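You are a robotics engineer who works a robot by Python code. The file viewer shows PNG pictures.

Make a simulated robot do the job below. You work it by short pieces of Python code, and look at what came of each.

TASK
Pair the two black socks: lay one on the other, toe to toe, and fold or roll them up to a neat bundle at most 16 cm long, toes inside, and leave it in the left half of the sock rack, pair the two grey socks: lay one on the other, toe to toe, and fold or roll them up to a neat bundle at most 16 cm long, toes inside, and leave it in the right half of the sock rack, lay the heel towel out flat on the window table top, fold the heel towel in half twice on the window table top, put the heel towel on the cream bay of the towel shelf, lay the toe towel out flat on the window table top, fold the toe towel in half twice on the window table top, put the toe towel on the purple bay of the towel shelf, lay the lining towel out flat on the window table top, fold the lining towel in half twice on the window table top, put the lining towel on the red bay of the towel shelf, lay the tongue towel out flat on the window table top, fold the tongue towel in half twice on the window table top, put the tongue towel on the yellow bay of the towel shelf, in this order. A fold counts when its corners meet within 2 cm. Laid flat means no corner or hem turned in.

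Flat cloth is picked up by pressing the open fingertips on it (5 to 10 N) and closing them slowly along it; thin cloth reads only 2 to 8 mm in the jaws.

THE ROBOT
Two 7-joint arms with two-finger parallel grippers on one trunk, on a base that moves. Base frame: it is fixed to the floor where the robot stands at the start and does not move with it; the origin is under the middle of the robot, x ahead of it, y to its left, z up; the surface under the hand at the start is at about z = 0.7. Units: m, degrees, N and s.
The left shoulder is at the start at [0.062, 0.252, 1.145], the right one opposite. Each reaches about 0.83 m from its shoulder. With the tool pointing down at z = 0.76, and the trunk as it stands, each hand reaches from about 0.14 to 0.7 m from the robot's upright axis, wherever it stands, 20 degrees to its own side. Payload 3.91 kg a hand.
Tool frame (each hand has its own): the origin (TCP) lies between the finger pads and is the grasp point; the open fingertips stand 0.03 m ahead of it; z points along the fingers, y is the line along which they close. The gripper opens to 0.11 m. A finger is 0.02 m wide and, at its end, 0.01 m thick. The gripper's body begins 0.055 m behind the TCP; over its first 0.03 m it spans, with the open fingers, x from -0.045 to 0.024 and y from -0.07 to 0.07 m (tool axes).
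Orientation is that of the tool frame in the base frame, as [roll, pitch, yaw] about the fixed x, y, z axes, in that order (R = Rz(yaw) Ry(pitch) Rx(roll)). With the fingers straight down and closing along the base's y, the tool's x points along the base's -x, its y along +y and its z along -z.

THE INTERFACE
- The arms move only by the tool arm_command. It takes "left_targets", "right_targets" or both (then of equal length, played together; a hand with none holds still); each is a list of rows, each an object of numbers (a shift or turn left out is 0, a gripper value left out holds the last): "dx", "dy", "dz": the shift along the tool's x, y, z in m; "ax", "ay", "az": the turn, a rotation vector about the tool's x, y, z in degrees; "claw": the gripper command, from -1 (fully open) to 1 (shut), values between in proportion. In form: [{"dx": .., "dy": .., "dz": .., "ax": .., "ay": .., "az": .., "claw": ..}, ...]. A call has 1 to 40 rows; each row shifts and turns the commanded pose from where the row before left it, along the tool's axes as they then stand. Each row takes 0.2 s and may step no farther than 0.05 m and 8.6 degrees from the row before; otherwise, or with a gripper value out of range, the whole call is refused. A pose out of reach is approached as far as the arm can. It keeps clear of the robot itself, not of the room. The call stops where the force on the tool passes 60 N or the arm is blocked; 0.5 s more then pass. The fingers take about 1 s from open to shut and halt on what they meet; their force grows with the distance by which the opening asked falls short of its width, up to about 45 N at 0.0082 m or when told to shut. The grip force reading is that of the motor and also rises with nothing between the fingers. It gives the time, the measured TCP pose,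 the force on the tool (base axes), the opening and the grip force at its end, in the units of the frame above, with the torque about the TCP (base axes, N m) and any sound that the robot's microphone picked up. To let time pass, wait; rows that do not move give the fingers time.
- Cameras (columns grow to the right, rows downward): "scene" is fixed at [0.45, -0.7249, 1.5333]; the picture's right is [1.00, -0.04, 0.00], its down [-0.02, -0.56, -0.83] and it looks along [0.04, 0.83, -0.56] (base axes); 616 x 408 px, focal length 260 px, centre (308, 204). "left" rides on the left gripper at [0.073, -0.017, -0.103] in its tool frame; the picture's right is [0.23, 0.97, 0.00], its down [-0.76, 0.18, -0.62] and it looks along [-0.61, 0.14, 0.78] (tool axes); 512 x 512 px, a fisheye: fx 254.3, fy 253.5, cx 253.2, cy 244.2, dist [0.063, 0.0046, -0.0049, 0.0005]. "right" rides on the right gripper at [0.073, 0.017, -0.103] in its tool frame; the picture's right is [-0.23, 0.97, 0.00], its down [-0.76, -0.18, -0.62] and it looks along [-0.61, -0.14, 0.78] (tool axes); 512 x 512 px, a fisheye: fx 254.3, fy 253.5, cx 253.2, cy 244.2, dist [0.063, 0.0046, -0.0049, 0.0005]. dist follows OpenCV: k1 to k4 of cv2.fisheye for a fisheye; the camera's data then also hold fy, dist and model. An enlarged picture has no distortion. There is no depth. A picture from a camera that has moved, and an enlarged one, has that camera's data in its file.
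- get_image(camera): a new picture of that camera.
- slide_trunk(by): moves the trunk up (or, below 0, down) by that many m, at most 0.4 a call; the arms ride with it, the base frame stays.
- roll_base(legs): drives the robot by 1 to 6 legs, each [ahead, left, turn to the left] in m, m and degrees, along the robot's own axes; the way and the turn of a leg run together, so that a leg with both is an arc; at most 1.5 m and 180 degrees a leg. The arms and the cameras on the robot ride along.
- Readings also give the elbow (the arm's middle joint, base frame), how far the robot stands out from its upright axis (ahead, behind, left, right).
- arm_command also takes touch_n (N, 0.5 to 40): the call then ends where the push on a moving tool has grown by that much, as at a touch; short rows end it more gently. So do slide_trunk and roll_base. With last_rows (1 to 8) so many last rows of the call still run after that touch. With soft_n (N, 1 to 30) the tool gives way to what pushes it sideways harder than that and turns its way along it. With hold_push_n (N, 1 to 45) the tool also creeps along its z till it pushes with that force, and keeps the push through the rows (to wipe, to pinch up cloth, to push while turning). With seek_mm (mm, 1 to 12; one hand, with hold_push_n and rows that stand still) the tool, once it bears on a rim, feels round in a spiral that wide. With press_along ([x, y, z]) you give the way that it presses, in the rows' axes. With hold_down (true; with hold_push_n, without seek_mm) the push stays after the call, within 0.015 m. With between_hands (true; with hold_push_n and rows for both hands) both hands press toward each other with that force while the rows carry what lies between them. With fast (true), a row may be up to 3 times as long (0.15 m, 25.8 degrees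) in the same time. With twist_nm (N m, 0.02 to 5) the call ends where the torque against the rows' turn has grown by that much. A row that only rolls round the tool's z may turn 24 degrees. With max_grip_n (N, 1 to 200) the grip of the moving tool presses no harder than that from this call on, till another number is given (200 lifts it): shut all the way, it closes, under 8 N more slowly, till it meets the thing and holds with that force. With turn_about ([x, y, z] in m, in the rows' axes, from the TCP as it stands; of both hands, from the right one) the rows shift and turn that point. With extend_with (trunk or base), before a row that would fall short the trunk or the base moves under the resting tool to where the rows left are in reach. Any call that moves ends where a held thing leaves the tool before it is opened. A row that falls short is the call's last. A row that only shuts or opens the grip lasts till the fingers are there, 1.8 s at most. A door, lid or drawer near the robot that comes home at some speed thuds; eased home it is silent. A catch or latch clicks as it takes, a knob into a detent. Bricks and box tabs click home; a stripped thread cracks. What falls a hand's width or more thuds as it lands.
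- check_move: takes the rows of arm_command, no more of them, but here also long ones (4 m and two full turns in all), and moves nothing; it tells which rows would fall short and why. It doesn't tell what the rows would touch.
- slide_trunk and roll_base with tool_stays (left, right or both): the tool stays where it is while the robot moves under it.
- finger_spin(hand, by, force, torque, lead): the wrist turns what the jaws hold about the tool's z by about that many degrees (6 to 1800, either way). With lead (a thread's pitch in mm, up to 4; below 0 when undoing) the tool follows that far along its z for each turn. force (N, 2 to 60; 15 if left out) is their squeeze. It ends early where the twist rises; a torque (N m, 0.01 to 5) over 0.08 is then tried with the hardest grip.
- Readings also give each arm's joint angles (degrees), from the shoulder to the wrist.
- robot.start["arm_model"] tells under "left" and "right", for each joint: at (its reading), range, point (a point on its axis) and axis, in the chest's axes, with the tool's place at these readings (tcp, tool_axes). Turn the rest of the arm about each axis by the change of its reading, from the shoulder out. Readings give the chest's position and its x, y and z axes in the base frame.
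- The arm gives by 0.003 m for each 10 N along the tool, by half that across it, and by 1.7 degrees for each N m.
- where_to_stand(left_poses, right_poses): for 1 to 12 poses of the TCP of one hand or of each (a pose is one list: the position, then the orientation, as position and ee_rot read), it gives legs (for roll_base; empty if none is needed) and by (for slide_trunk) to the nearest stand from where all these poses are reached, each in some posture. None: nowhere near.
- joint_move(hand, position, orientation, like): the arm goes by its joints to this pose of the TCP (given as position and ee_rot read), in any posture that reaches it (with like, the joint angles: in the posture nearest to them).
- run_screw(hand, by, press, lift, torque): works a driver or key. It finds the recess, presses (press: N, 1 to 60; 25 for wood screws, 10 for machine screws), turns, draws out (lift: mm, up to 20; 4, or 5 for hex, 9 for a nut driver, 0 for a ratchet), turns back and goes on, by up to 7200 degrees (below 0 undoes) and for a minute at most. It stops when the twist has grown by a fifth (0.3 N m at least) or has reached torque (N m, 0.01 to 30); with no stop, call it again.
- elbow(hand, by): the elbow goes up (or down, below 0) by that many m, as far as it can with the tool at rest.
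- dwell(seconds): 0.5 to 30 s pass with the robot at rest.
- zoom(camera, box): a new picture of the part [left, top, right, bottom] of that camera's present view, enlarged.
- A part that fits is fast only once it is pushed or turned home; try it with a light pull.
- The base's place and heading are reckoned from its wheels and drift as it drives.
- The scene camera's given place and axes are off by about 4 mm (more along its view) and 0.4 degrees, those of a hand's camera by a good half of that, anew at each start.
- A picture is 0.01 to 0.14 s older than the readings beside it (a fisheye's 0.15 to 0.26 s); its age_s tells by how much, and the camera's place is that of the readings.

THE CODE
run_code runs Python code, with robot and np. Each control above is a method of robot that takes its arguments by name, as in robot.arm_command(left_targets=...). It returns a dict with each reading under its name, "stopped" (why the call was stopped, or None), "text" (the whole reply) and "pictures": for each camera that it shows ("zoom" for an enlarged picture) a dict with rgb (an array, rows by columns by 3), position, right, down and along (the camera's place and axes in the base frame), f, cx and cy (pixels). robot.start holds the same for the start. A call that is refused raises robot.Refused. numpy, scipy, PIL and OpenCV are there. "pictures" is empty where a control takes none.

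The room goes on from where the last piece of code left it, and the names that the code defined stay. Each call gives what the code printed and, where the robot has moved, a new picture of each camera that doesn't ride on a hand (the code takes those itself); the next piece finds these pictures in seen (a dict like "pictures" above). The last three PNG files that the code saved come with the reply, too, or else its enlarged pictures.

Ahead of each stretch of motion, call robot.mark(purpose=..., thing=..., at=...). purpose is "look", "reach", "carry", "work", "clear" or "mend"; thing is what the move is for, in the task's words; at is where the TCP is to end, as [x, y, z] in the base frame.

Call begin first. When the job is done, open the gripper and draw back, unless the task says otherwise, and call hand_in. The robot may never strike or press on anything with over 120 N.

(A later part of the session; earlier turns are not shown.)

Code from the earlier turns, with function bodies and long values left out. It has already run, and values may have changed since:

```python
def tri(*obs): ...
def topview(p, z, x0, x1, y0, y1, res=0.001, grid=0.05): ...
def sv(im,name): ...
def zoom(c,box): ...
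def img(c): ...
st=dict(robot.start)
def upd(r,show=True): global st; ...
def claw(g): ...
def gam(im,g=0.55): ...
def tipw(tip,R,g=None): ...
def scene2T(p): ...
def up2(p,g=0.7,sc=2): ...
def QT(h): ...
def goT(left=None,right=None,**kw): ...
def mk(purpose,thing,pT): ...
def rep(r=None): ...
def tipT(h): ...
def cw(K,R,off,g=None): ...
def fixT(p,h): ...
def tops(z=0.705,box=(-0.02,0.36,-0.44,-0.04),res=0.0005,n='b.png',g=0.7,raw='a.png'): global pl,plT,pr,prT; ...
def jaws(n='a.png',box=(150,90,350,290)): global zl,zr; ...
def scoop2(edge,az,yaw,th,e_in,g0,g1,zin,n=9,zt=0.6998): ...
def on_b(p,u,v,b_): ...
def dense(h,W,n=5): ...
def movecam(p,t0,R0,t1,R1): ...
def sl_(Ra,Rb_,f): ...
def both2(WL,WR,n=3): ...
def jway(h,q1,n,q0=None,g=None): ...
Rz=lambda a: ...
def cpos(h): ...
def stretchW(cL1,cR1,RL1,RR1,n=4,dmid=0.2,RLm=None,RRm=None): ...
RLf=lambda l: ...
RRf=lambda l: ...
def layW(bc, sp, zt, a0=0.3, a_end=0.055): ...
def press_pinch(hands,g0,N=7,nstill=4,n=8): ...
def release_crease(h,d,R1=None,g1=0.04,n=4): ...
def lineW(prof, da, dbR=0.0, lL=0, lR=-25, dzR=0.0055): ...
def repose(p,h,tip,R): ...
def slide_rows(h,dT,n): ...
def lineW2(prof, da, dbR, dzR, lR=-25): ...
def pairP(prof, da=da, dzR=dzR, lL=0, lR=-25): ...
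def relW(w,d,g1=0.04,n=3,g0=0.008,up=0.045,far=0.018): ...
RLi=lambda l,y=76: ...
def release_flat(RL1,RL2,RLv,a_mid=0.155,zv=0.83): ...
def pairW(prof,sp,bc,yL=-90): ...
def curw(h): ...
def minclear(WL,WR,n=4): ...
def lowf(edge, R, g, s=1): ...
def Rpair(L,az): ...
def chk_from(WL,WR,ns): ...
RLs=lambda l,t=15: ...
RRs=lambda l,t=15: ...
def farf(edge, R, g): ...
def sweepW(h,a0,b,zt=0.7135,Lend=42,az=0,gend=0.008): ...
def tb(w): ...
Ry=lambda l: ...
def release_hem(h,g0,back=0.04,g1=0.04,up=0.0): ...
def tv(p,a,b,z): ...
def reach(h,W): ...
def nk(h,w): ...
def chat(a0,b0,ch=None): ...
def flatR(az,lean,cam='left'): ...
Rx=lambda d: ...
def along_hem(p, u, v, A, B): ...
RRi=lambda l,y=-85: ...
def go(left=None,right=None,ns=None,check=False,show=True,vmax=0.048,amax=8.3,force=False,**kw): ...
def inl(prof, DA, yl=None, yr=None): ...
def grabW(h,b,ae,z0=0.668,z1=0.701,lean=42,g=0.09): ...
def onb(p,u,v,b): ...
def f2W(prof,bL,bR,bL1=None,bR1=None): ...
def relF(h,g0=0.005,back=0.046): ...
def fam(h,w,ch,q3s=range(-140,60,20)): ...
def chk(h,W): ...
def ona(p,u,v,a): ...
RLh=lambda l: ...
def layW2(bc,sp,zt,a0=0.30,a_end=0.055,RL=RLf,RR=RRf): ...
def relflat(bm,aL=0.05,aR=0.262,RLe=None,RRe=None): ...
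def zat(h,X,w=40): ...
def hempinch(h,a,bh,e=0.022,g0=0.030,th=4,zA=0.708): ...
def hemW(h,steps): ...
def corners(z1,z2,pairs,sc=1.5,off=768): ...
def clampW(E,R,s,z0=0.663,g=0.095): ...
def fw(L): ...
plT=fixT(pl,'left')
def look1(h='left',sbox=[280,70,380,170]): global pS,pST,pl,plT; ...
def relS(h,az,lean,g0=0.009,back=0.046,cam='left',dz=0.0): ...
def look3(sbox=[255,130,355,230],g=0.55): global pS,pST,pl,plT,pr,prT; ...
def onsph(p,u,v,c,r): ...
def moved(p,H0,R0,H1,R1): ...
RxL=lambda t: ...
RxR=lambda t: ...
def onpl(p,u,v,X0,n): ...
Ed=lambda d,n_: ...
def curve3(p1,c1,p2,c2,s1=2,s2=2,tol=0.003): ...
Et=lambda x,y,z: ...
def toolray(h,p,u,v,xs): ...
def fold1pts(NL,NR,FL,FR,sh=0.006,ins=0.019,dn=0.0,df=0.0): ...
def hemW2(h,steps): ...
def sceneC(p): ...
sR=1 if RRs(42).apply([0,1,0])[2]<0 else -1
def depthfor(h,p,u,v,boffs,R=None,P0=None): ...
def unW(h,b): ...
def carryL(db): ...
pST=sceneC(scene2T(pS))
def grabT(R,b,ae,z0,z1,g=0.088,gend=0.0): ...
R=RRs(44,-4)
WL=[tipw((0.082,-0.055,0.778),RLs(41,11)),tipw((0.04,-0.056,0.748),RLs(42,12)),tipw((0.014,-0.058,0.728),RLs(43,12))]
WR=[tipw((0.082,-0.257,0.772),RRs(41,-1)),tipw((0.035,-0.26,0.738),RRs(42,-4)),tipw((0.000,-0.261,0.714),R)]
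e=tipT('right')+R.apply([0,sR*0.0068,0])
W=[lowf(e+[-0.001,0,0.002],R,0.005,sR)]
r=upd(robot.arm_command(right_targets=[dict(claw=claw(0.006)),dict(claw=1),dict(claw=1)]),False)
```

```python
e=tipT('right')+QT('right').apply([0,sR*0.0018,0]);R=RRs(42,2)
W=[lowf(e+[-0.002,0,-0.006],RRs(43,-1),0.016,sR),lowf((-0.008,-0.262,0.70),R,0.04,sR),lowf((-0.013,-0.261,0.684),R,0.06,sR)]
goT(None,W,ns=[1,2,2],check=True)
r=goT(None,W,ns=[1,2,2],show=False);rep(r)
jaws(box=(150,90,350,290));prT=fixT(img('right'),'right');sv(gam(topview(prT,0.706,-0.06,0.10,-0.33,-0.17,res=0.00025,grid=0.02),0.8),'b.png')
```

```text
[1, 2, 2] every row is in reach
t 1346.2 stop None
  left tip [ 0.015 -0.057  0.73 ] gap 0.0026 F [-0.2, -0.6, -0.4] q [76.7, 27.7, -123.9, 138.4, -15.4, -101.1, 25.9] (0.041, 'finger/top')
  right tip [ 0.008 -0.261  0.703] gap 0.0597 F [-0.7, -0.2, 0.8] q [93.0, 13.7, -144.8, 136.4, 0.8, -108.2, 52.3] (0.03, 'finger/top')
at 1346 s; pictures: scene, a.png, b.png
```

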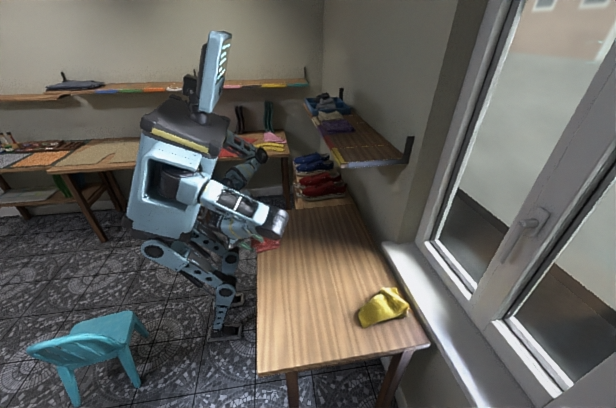

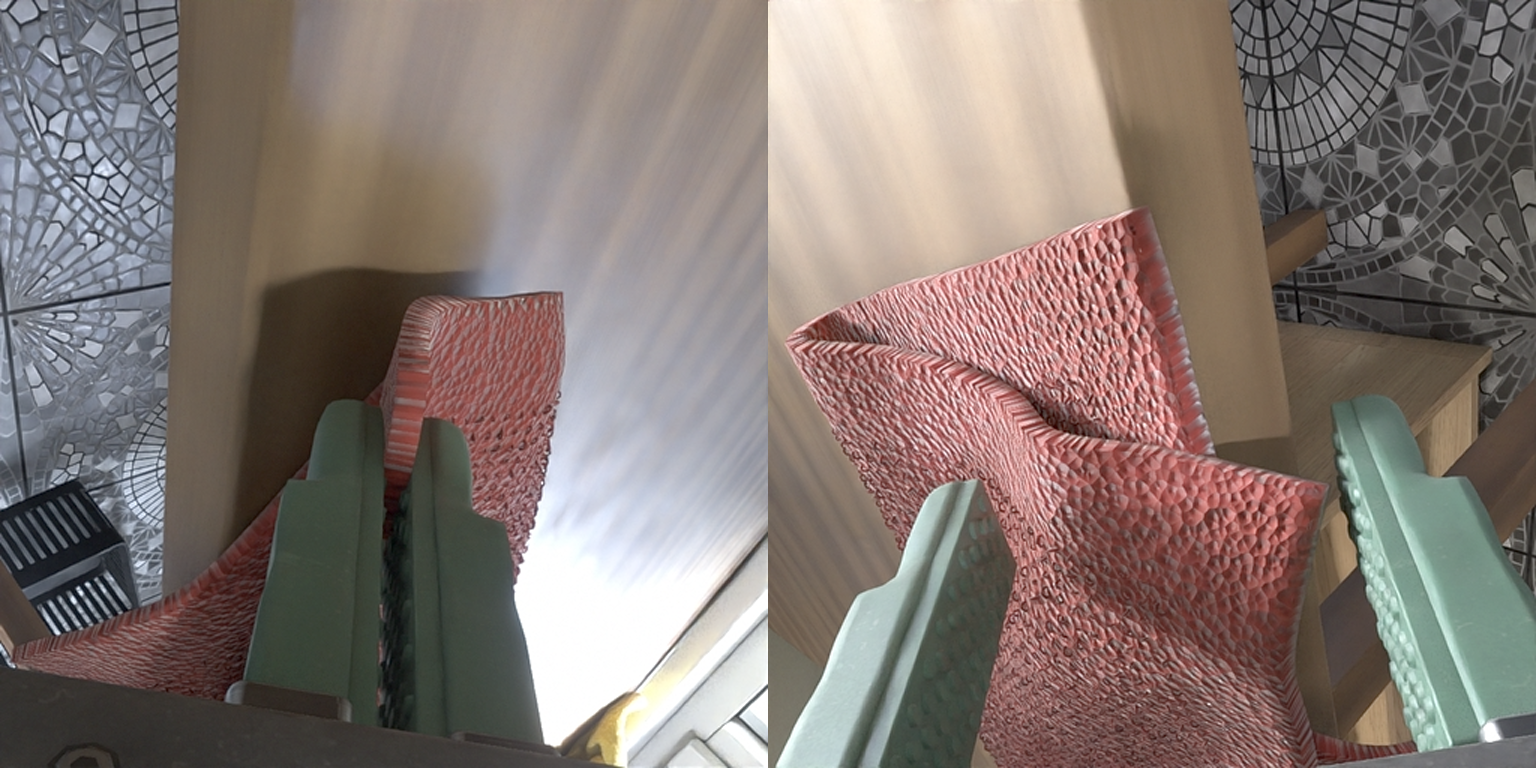

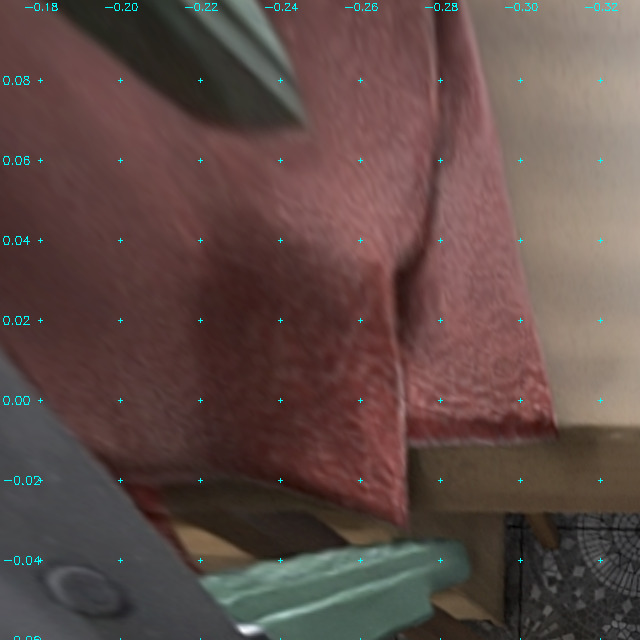

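```python
W=[lowf((-0.0125,-0.259,z),R,g,sR) for z,g in((0.695,0.046),(0.703,0.03),(0.705,0.016),(0.705,0.006))];W.append((W[-1][0],R,0.0))
r=goT(None,W,ns=[1,1,1,1,2],show=False);rep(r)
jaws(box=(180,120,330,270))
```

```text
t 1348.0 stop None
  left tip [ 0.015 -0.057  0.73 ] gap 0.0026 F [0.6, -1.1, -0.3] q [76.6, 27.7, -124.0, 138.4, -15.4, -101.1, 25.9] (0.042, 'finger/top')
  right tip [-0.012 -0.259  0.711] gap 0.0028 F [1.0, -0.7, -0.2] q [86.9, 17.6, -140.9, 137.9, -4.2, -111.2, 45.4] (0.046, 'finger/top')
at 1348 s; pictures: scene, a.png
```

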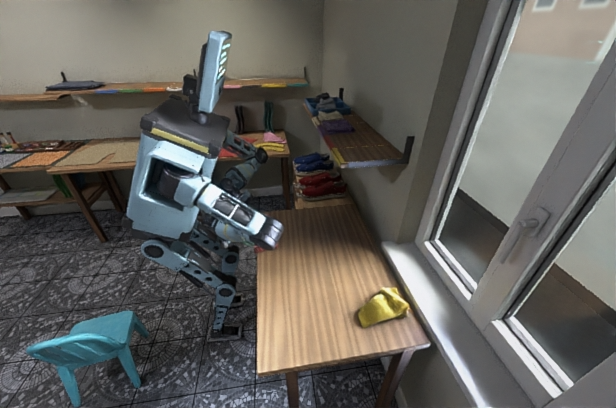

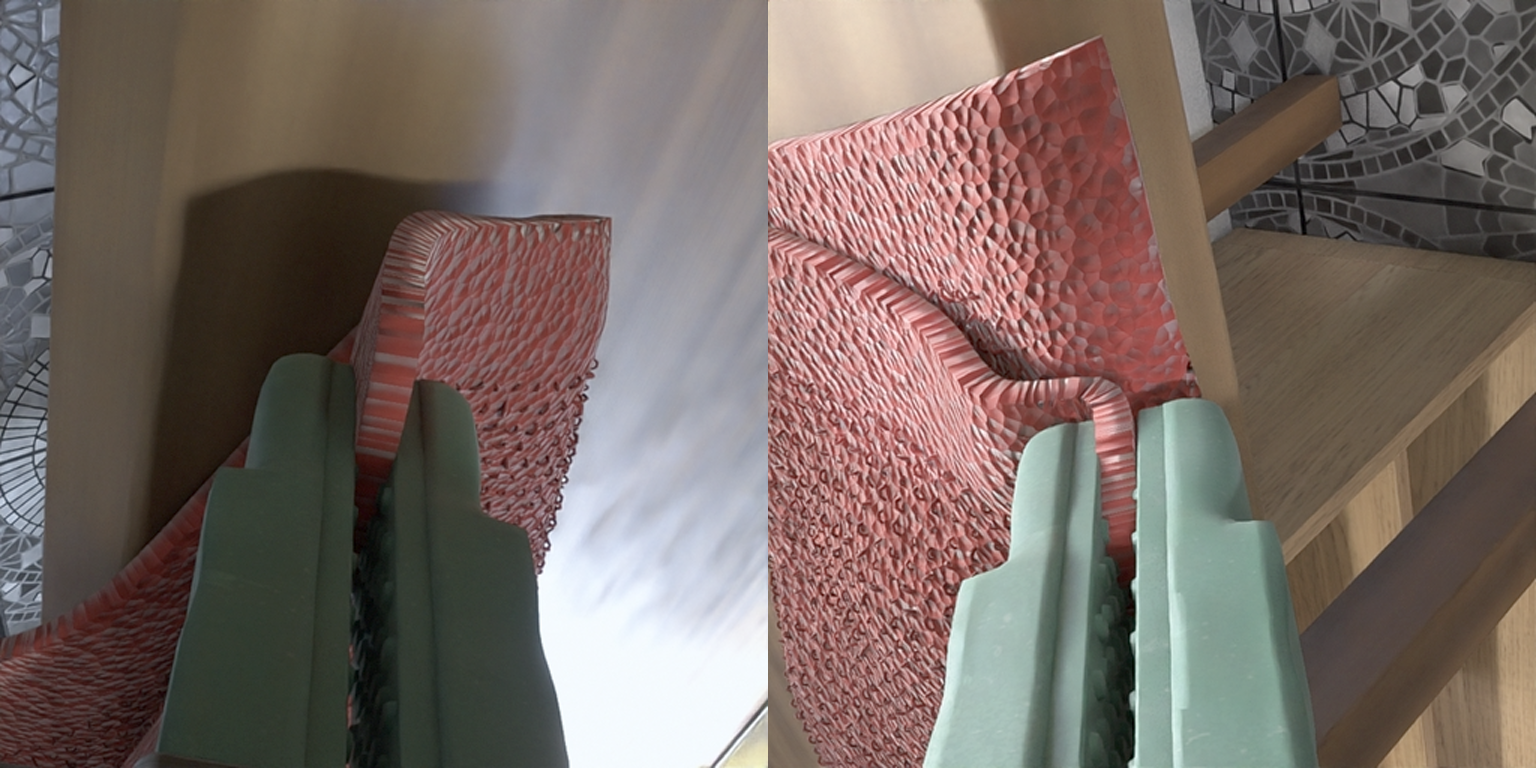

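```python
offL=np.array([0,0,0.016]);offR=np.array([0,0,0.016]);bc=-0.155;sp=0.214
RLr=lambda l: RLs(l,13);RRr=lambda l: RRs(l,5)
prof=[(0.025,0.745,42),(0.11,0.795,41),(0.20,0.885,43),(0.262,0.962,45),(0.28,0.99,45)]
WL=[cw((a,bc+(sp-0.004*(i<3))/2,z),RLr(l),offL) for i,(a,z,l) in enumerate(prof)];WR=[cw((a,bc-(sp-0.004*(i<3))/2,z),RRr(l),offR) for i,(a,z,l) in enumerate(prof)]
print(cpos('left'),cpos('right'),np.linalg.norm(cpos('left')-cpos('right')))
goT(WL,WR,ns=[2,3,4,3,2],check=True);minclear(WL,WR,2)
```

```text
[ 0.00532822 -0.05443254  0.73993375] [-0.02145504 -0.25952608  0.72107703] 0.20769274696742288
[2, 3, 4, 3, 2] every row is in reach
armarm (0.138, 'body', 'body', 0) L (0.039, 'finger/top', 0) R (0.038, 'finger/top', 0) err 0
at 1348 s; pictures: scene
```

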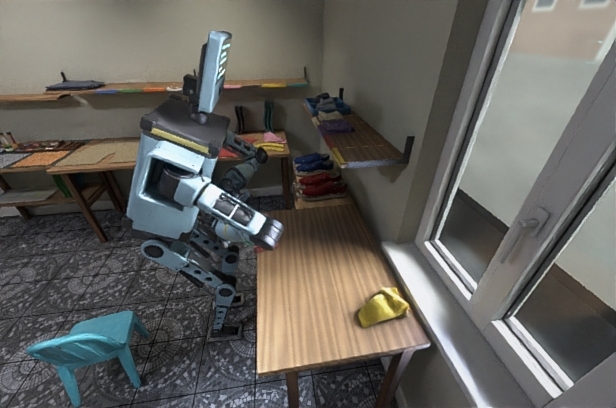

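```python
mk('carry','lining towel',WL[-1][0])
r=goT(WL,WR,ns=[2,3,4,3,2],show=False);rep(r)
look3([260,150,360,250],g=0.8)
```

```text
t 1351.4 stop None
  left tip [ 0.286 -0.053  0.981] gap 0.0026 F [0.0, -1.3, 0.5] q [119.7, 38.9, -92.2, 124.3, 46.4, -73.1, -1.5] (0.075, 'body/shelf')
  right tip [ 0.29  -0.261  0.979] gap 0.0028 F [-0.3, 0.0, 0.0] q [125.8, 40.0, -98.8, 124.1, 48.5, -75.2, -0.8] (0.075, 'body/shelf')
at 1352 s; pictures: scene, a.png, b.png
```

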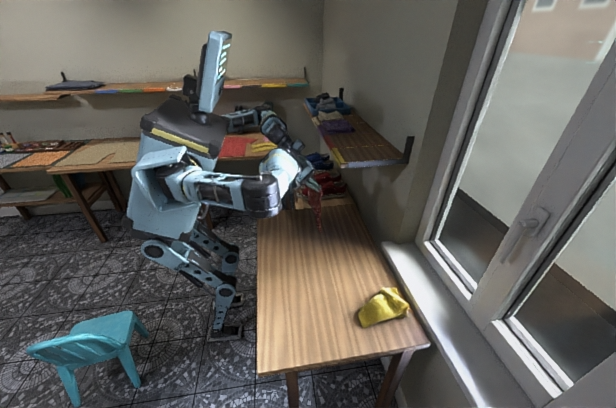

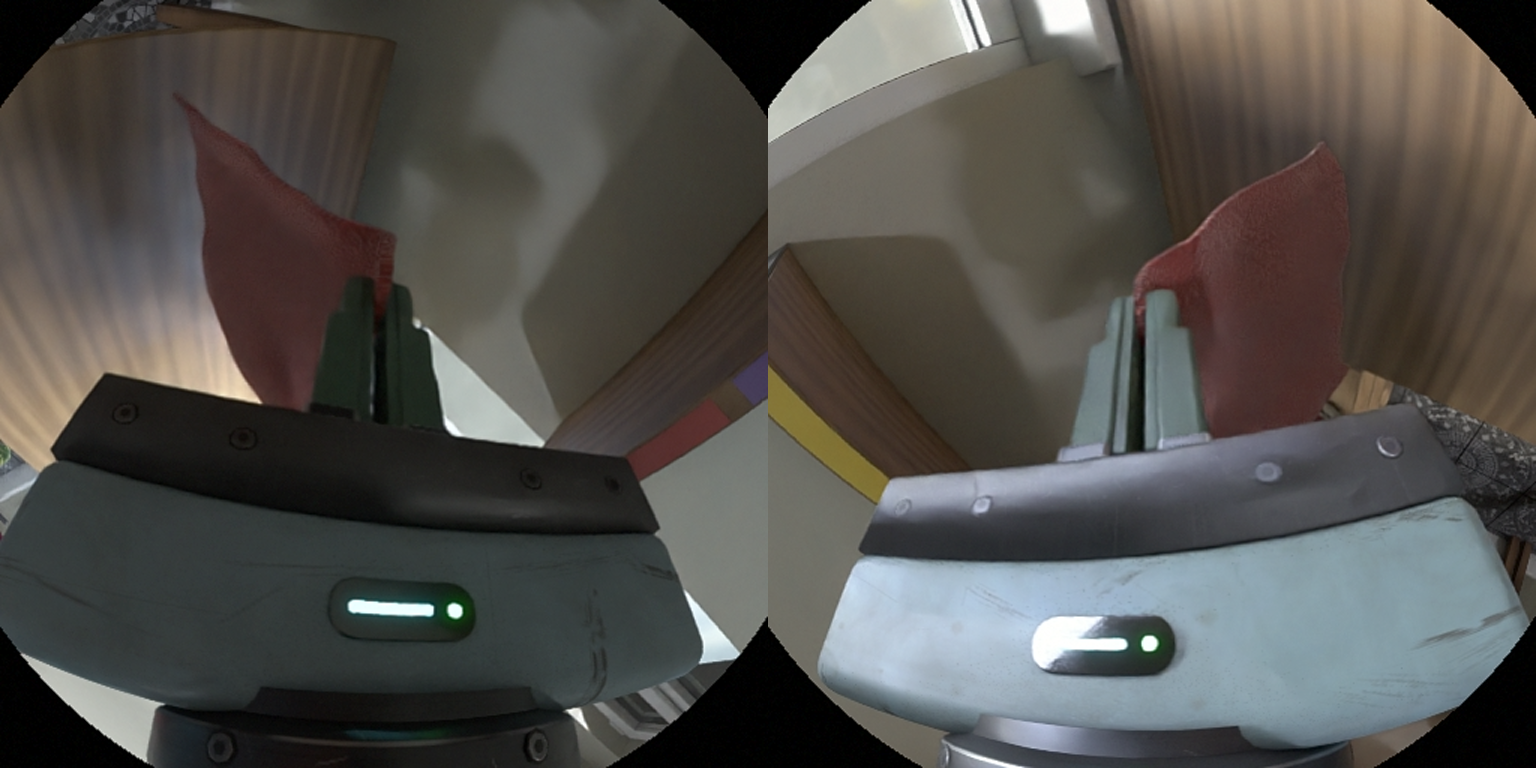

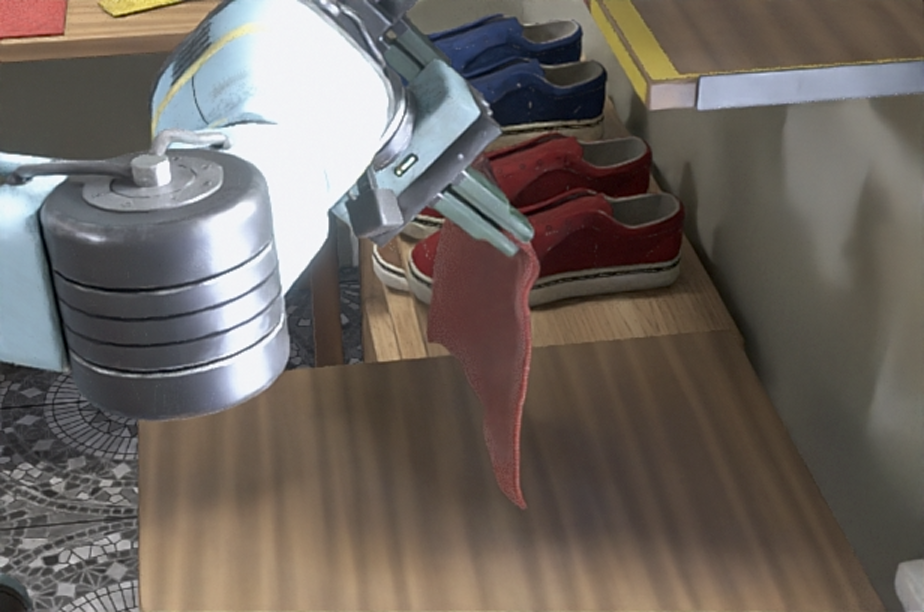

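```python
pc=sceneC(pST)
print(tri((plT,176/1.5,94/1.5),(pc,428/1.5,342/1.5)),tri((prT,(1322-768)/1.5,143/1.5),(pc,525/1.5,508/1.5)))
```

```text
(array([ 0.2732, -0.0321,  0.7498]), [0.0156, 0.0156]) (array([ 0.3018, -0.2705,  0.7522]), [0.0052, 0.0052])
at 1352 s; pictures: none, as the robot has not moved
```

```python
look3([285,180,345,240],g=0.7);print(st['clock'])
```

```text
1351.4
at 1355 s; pictures: a.png, b.png
```

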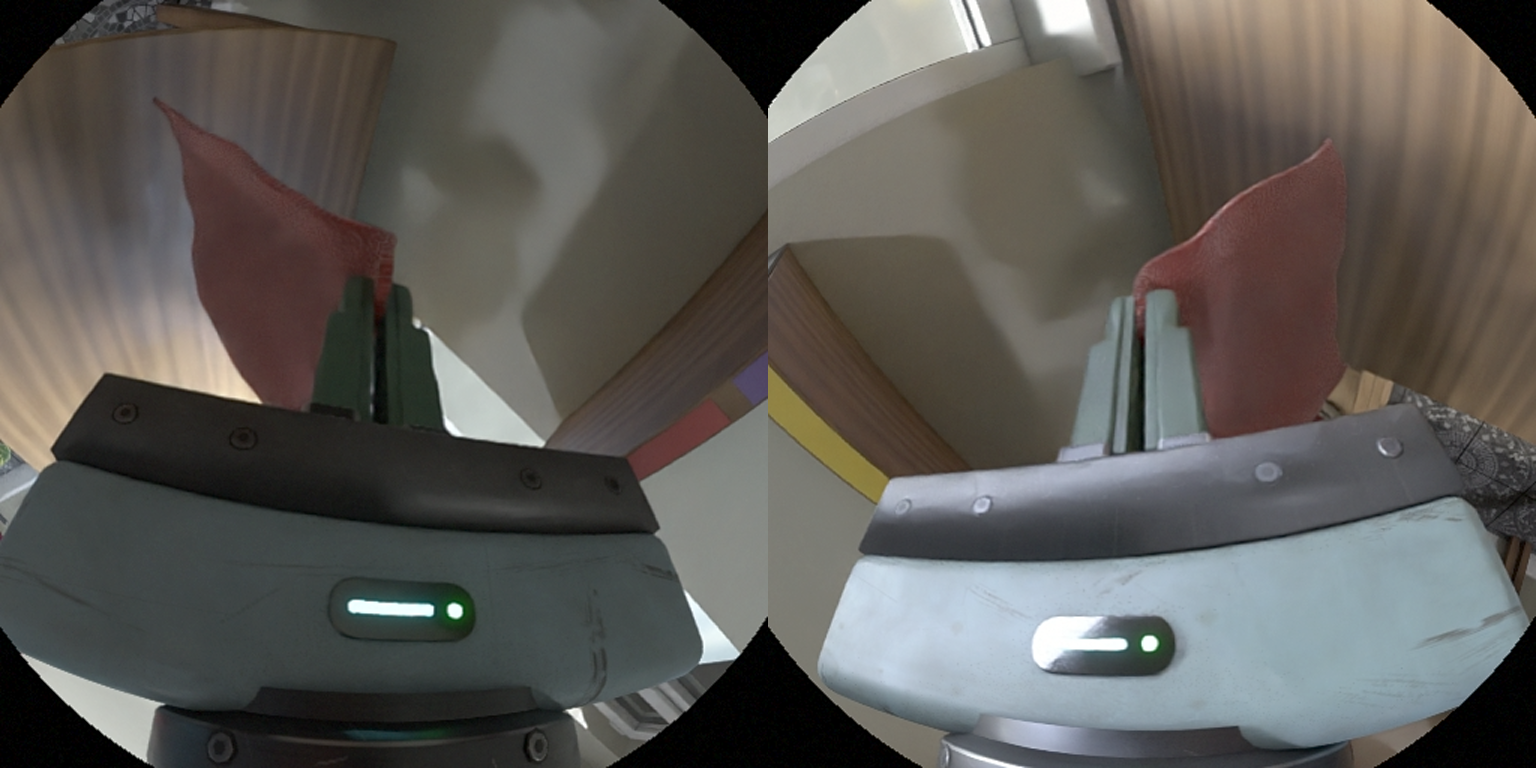

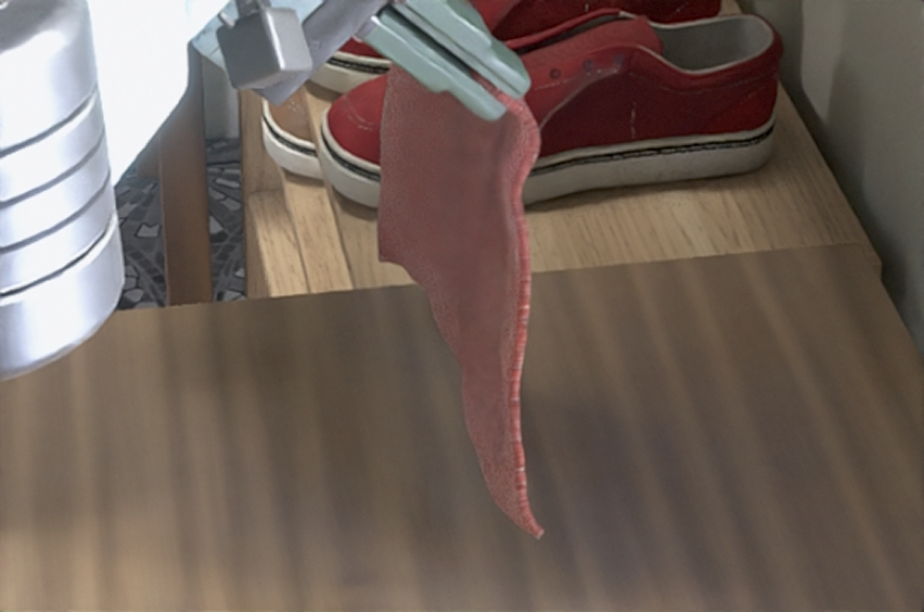

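```python
pc=sceneC(pST)
BLc=tri((plT,155/1.5,98/1.5),(pc,380/1.5,260/1.5));BRc=tri((prT,(1330-768)/1.5,138/1.5),(pc,541/1.5,538/1.5));print(BLc,BRc)
zt=0.99-(0.7435-0.7025)-0.003
WL,WR=layW2(bc,sp,zt,a0=0.295,a_end=0.062,RL=RLr,RR=RRr)
goT(WL,WR,ns=[2,2,2,3,4,3,2],check=True);print([ (w[0]+w[1].apply([0,0,.03])).round(3) for w in WL])
```

```text
(array([ 0.273 , -0.0335,  0.7472]), [0.0012, 0.0012]) (array([ 0.3052, -0.2724,  0.7494]), [0.0035, 0.0035])
[2, 2, 2, 3, 4, 3, 2] every row is in reach
[array([ 0.301, -0.051,  0.949]), array([ 0.283, -0.051,  0.929]), array([ 0.249, -0.051,  0.912]), array([ 0.193, -0.051,  0.871]), array([ 0.136, -0.051,  0.791]), array([ 0.086, -0.051,  0.735]), array([ 0.067, -0.051,  0.711])]
at 1355 s; pictures: scene
```

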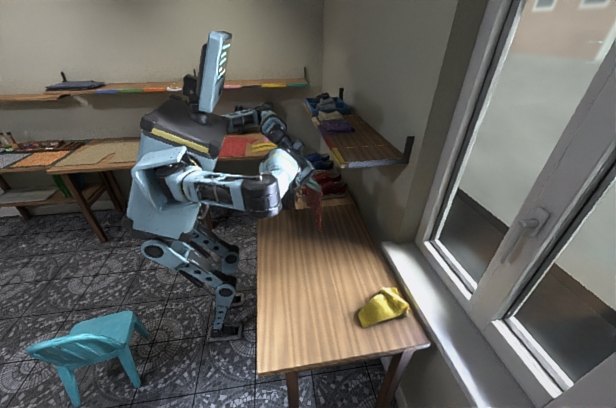

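```python
zt=0.944
WL,WR=layW2(bc,sp,zt,a0=0.305,a_end=0.052,RL=RLr,RR=RRr)
for W,Rf,s,o in((WL,RLr,1,offL),(WR,RRr,-1,offR)):
    W[1]=cw((0.281,bc+s*sp/2,zt-0.005),Rf(46),o);W[2]=cw((0.245,bc+s*sp/2,zt-0.020),Rf(43),o)
mk('work','lining towel',WL[-1][0])
r=goT(WL,WR,ns=[2,2,2,3,4,3,2],show=False);rep(r)
tops(0.704,(-0.02,0.38,-0.34,0.04),0.0005,g=0.7)
```

```text
t 1359.1 stop None
  left tip [ 0.059 -0.049  0.712] gap 0.0026 F [1.8, -1.4, 2.3] q [87.9, 36.9, -112.0, 134.0, 20.9, -75.0, 19.0] (0.03, 'finger/top')
  right tip [ 0.061 -0.26   0.708] gap 0.0028 F [1.1, 0.5, 4.5] q [94.2, 36.8, -118.2, 134.2, 24.2, -78.1, 21.2] (0.027, 'finger/top')
at 1359 s; pictures: scene, b.png, a.png
```

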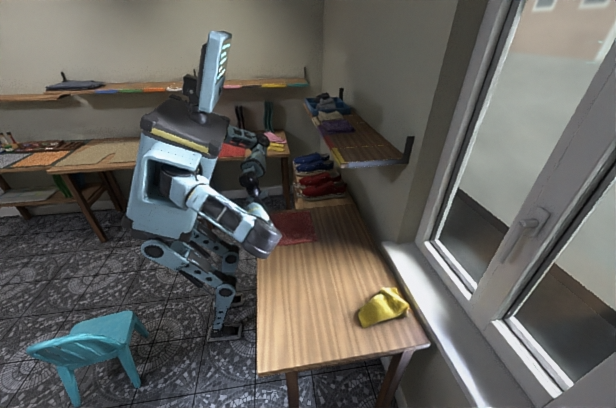

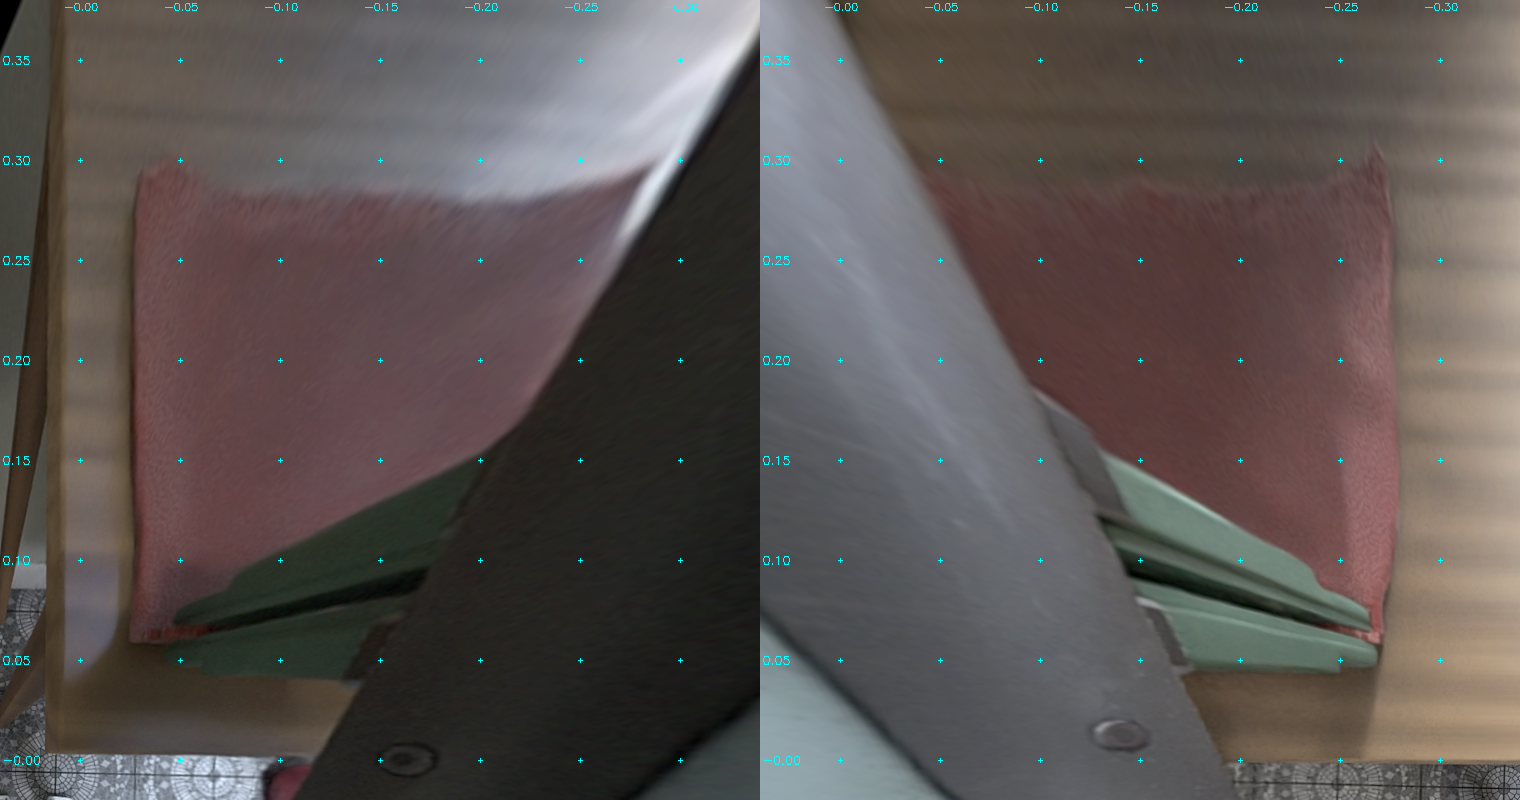

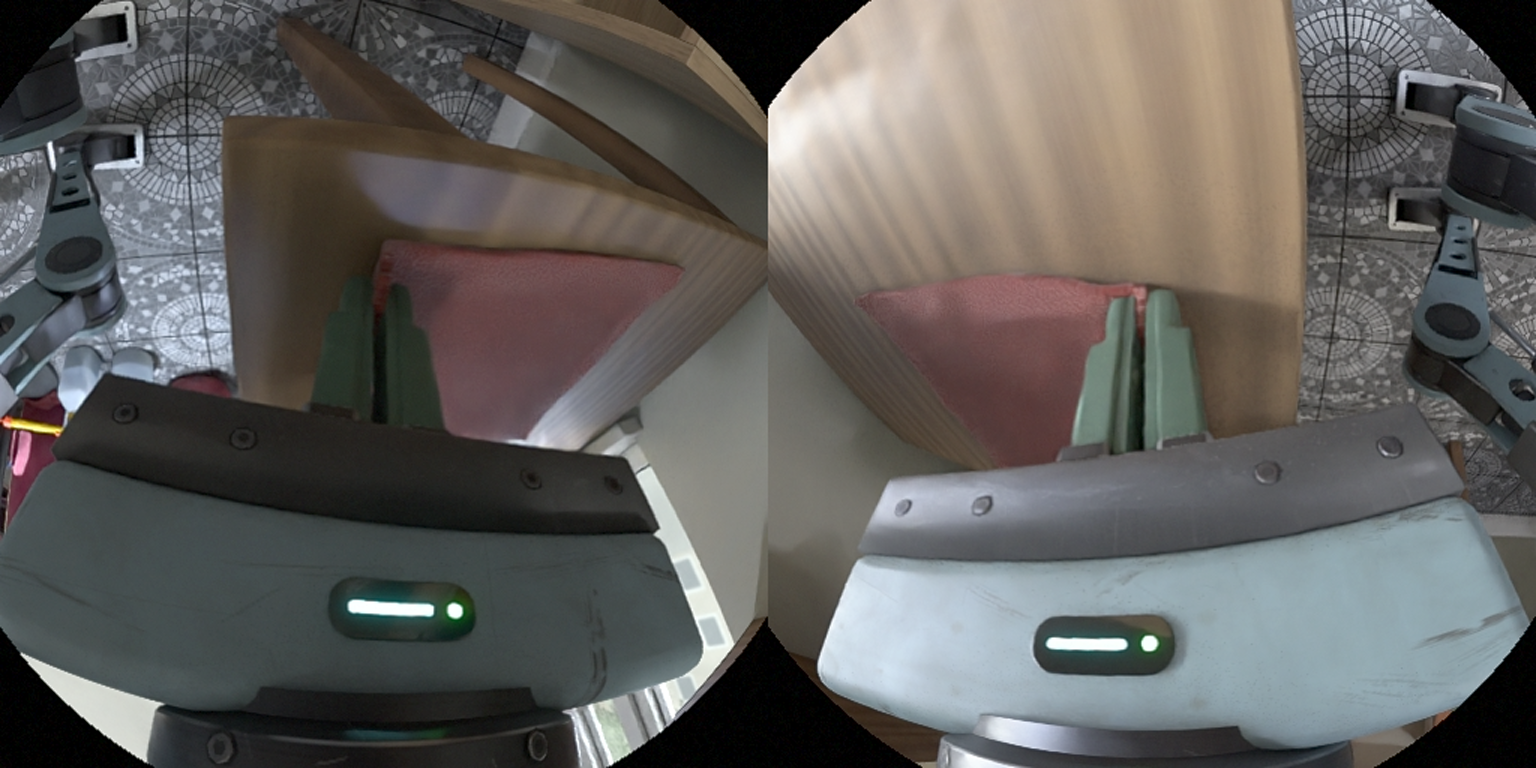

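```python
WL,WR=relflat(-0.150,aL=0.055,aR=0.268,RLe=RLr,RRe=RRr)
goT(WL,WR,ns=[1,1,1,1,2,4,4,4],check=True)
mk('clear','lining towel',WL[4][0])
r=goT(WL[:5],WR[:5],ns=[1,1,1,1,2],show=False)
z1=zat('left',np.array([0.05,-0.04,0.705]),50);z2=zat('right',np.array([0.05,-0.265,0.705]),50)
sv(np.hstack([up2(z1,0.7,1.5),up2(z2,0.7,1.5)]),'c.png')
mk('reach','lining towel',WL[-1][0])
r=goT(WL[5:],WR[5:],ns=[4,4,4],show=False);rep(r)
tops(0.704,(-0.02,0.38,-0.34,0.04),0.0005,g=0.7)
```

```text
[1, 1, 1, 1, 2, 5, 4, 4] every row is in reach
t 1363.8 stop None
  left tip [ 0.055 -0.153  0.787] gap 0.0451 F [-0.7, -0.1, -0.4] q [87.7, 11.7, -86.4, 116.4, 62.7, -99.8, 102.1] (0.118, 'finger/top')
  right tip [ 0.268 -0.147  0.796] gap 0.046 F [0.3, -0.5, -0.1] q [119.1, 8.1, -113.3, 83.1, 87.9, -65.9, -104.9] (0.07, 'fore/shelf')
at 1364 s; pictures: scene, c.png, b.png, a.png
```

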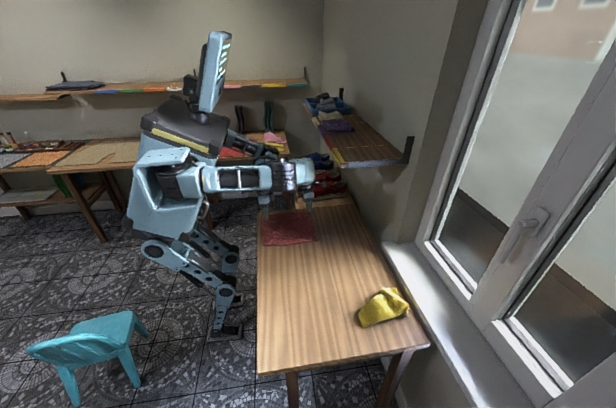

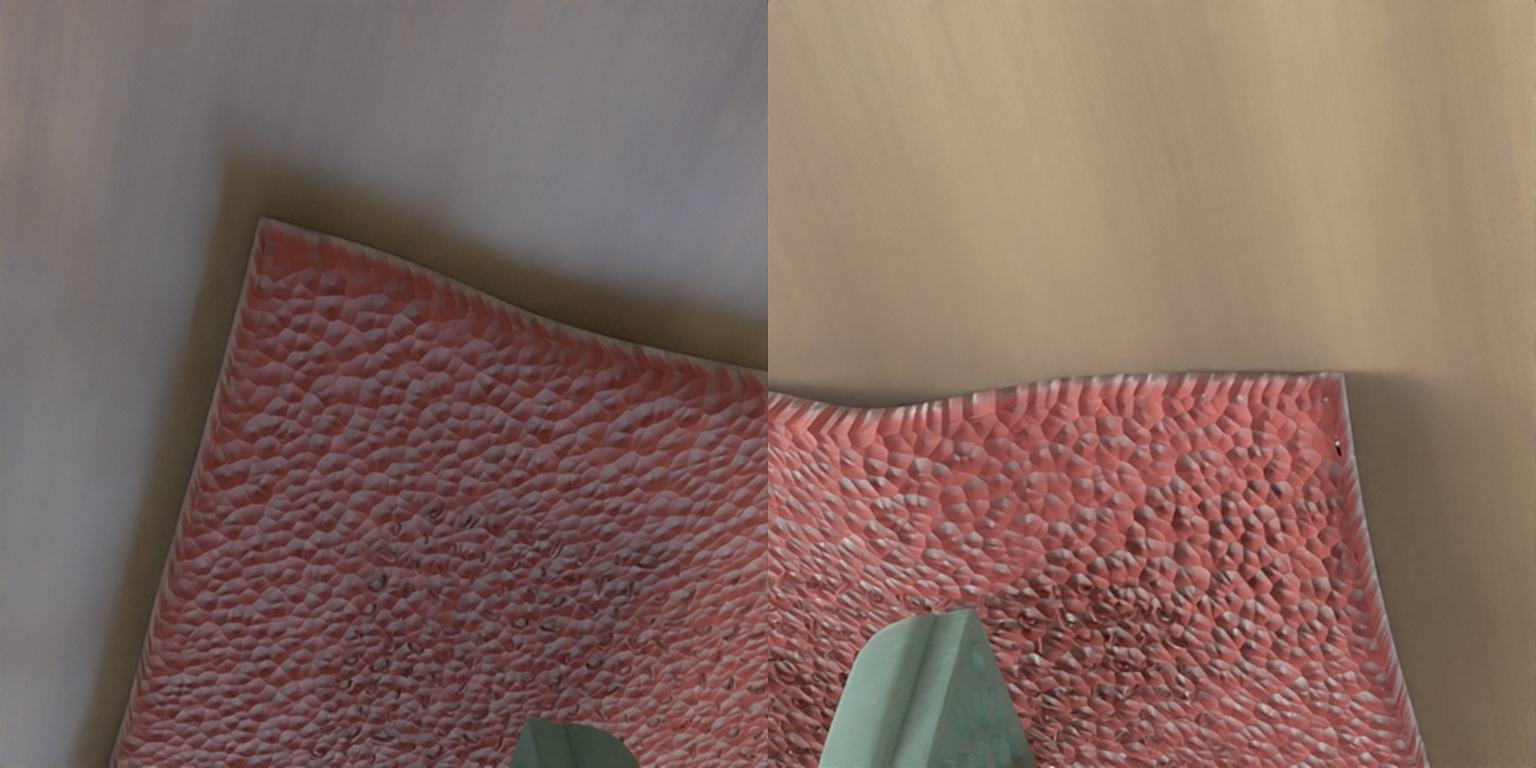

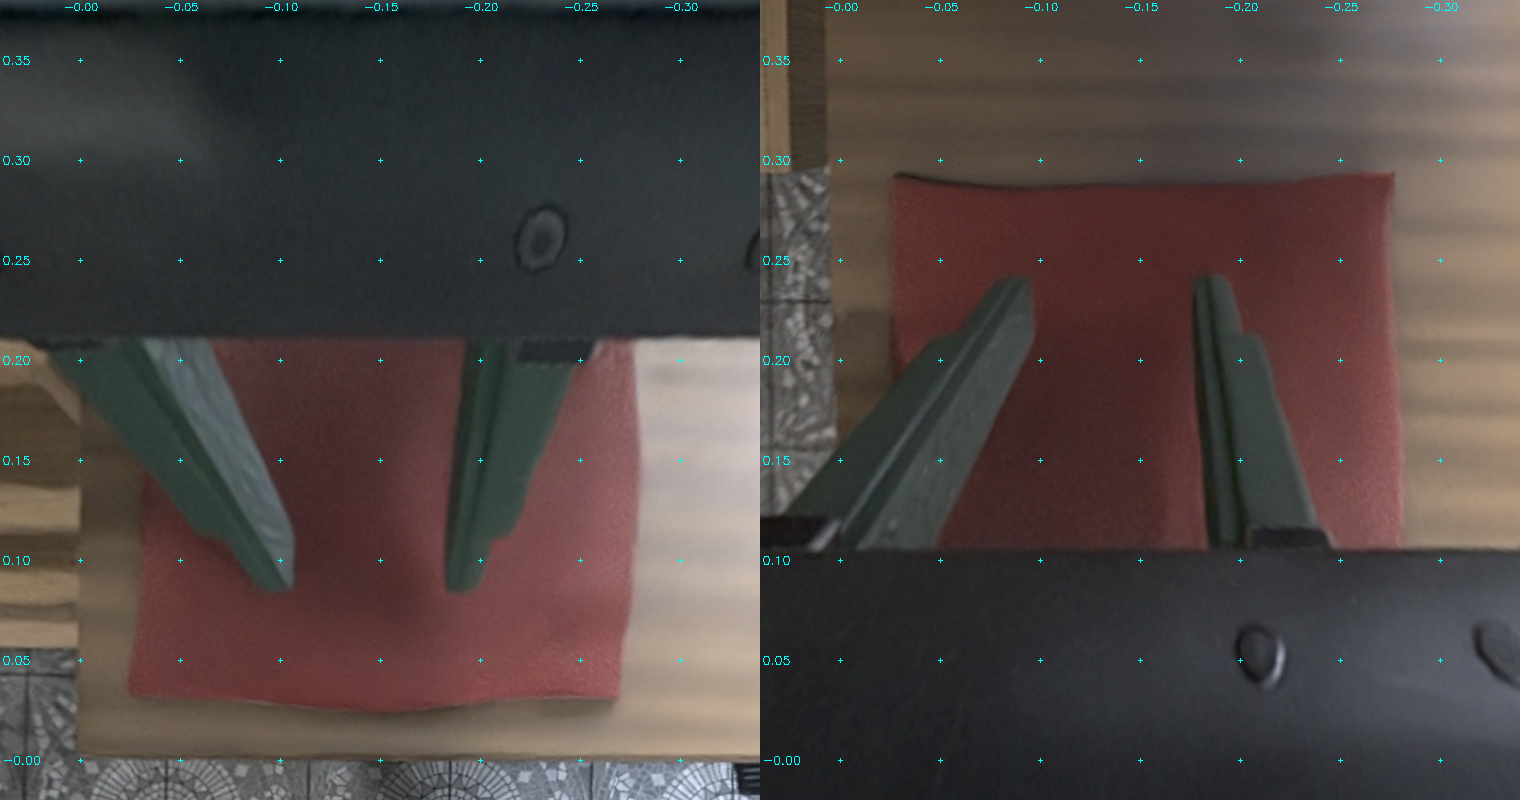

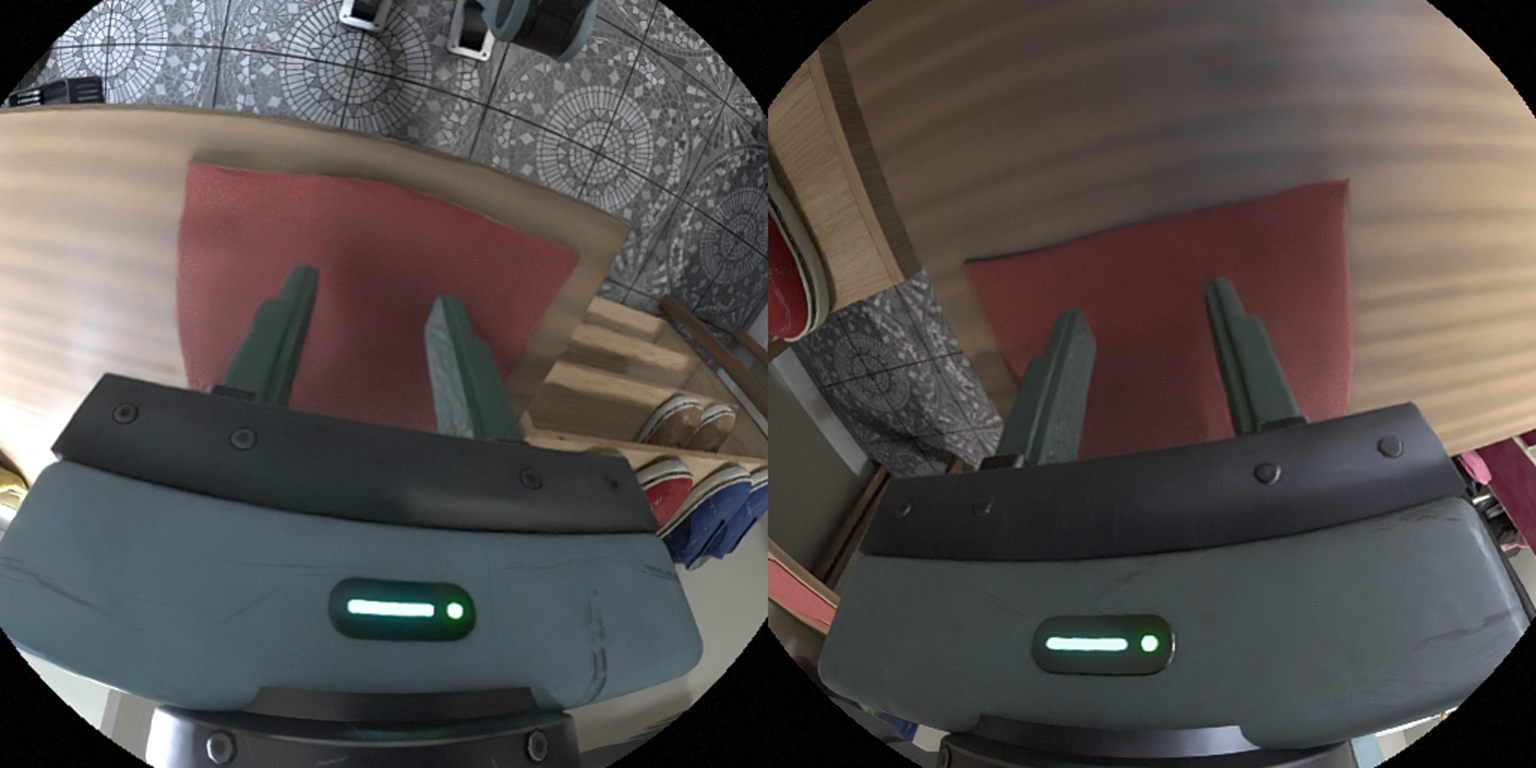

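```python
pS=zoom('scene',[250,200,330,255]);pST=sceneC(scene2T(pS));sv(up2(pS,0.7,1.5),'c.png')
NL,NR,FL,FR=[np.array(x) for x in((0.026,-0.025),(0.025,-0.271),(0.287,-0.026),(0.288,-0.275))]
pn,pf,yw,DA=fold1pts(NL,NR,FL,FR,sh=0.005);print(pn,pf,yw,DA)
WL,WR=inl([(pn[0],pn[1],0.73,yw,0),(pn[0],pn[1],0.7065,yw,0)],DA)
WL[0]=WL[0][:2]+(0.046,);WR[0]=WR[0][:2]+(0.046,)
mk('reach','lining towel',WL[-1][0])
r=goT(WL,WR,ns=[2,2],show=False)
mk('work','lining towel',WL[-1][0])
r=press_pinch(['left','right'],0.046,7,nstill=3);rep(r)
tops(0.704,(-0.02,0.38,-0.34,0.04),0.0005,g=0.7,raw=None);jaws()
```

```text
[ 0.04454684 -0.14318152] [ 0.26854857 -0.14531894] -0.546698861557598 0.22401192720943064
t 1372.8 stop None
  left tip [ 0.044 -0.143  0.704] gap 0.007 F [0.5, -0.7, 6.2] q [80.6, 13.9, -93.5, 111.5, 52.1, -91.6, 98.6] (0.033, 'finger/top')
  right tip [ 0.271 -0.147  0.704] gap 0.0074 F [-0.2, -2.5, 6.4] q [107.6, 2.9, -114.7, 66.6, 90.1, -63.4, -114.3] (0.033, 'finger/top')
at 1373 s; pictures: scene, c.png, b.png, a.png
```

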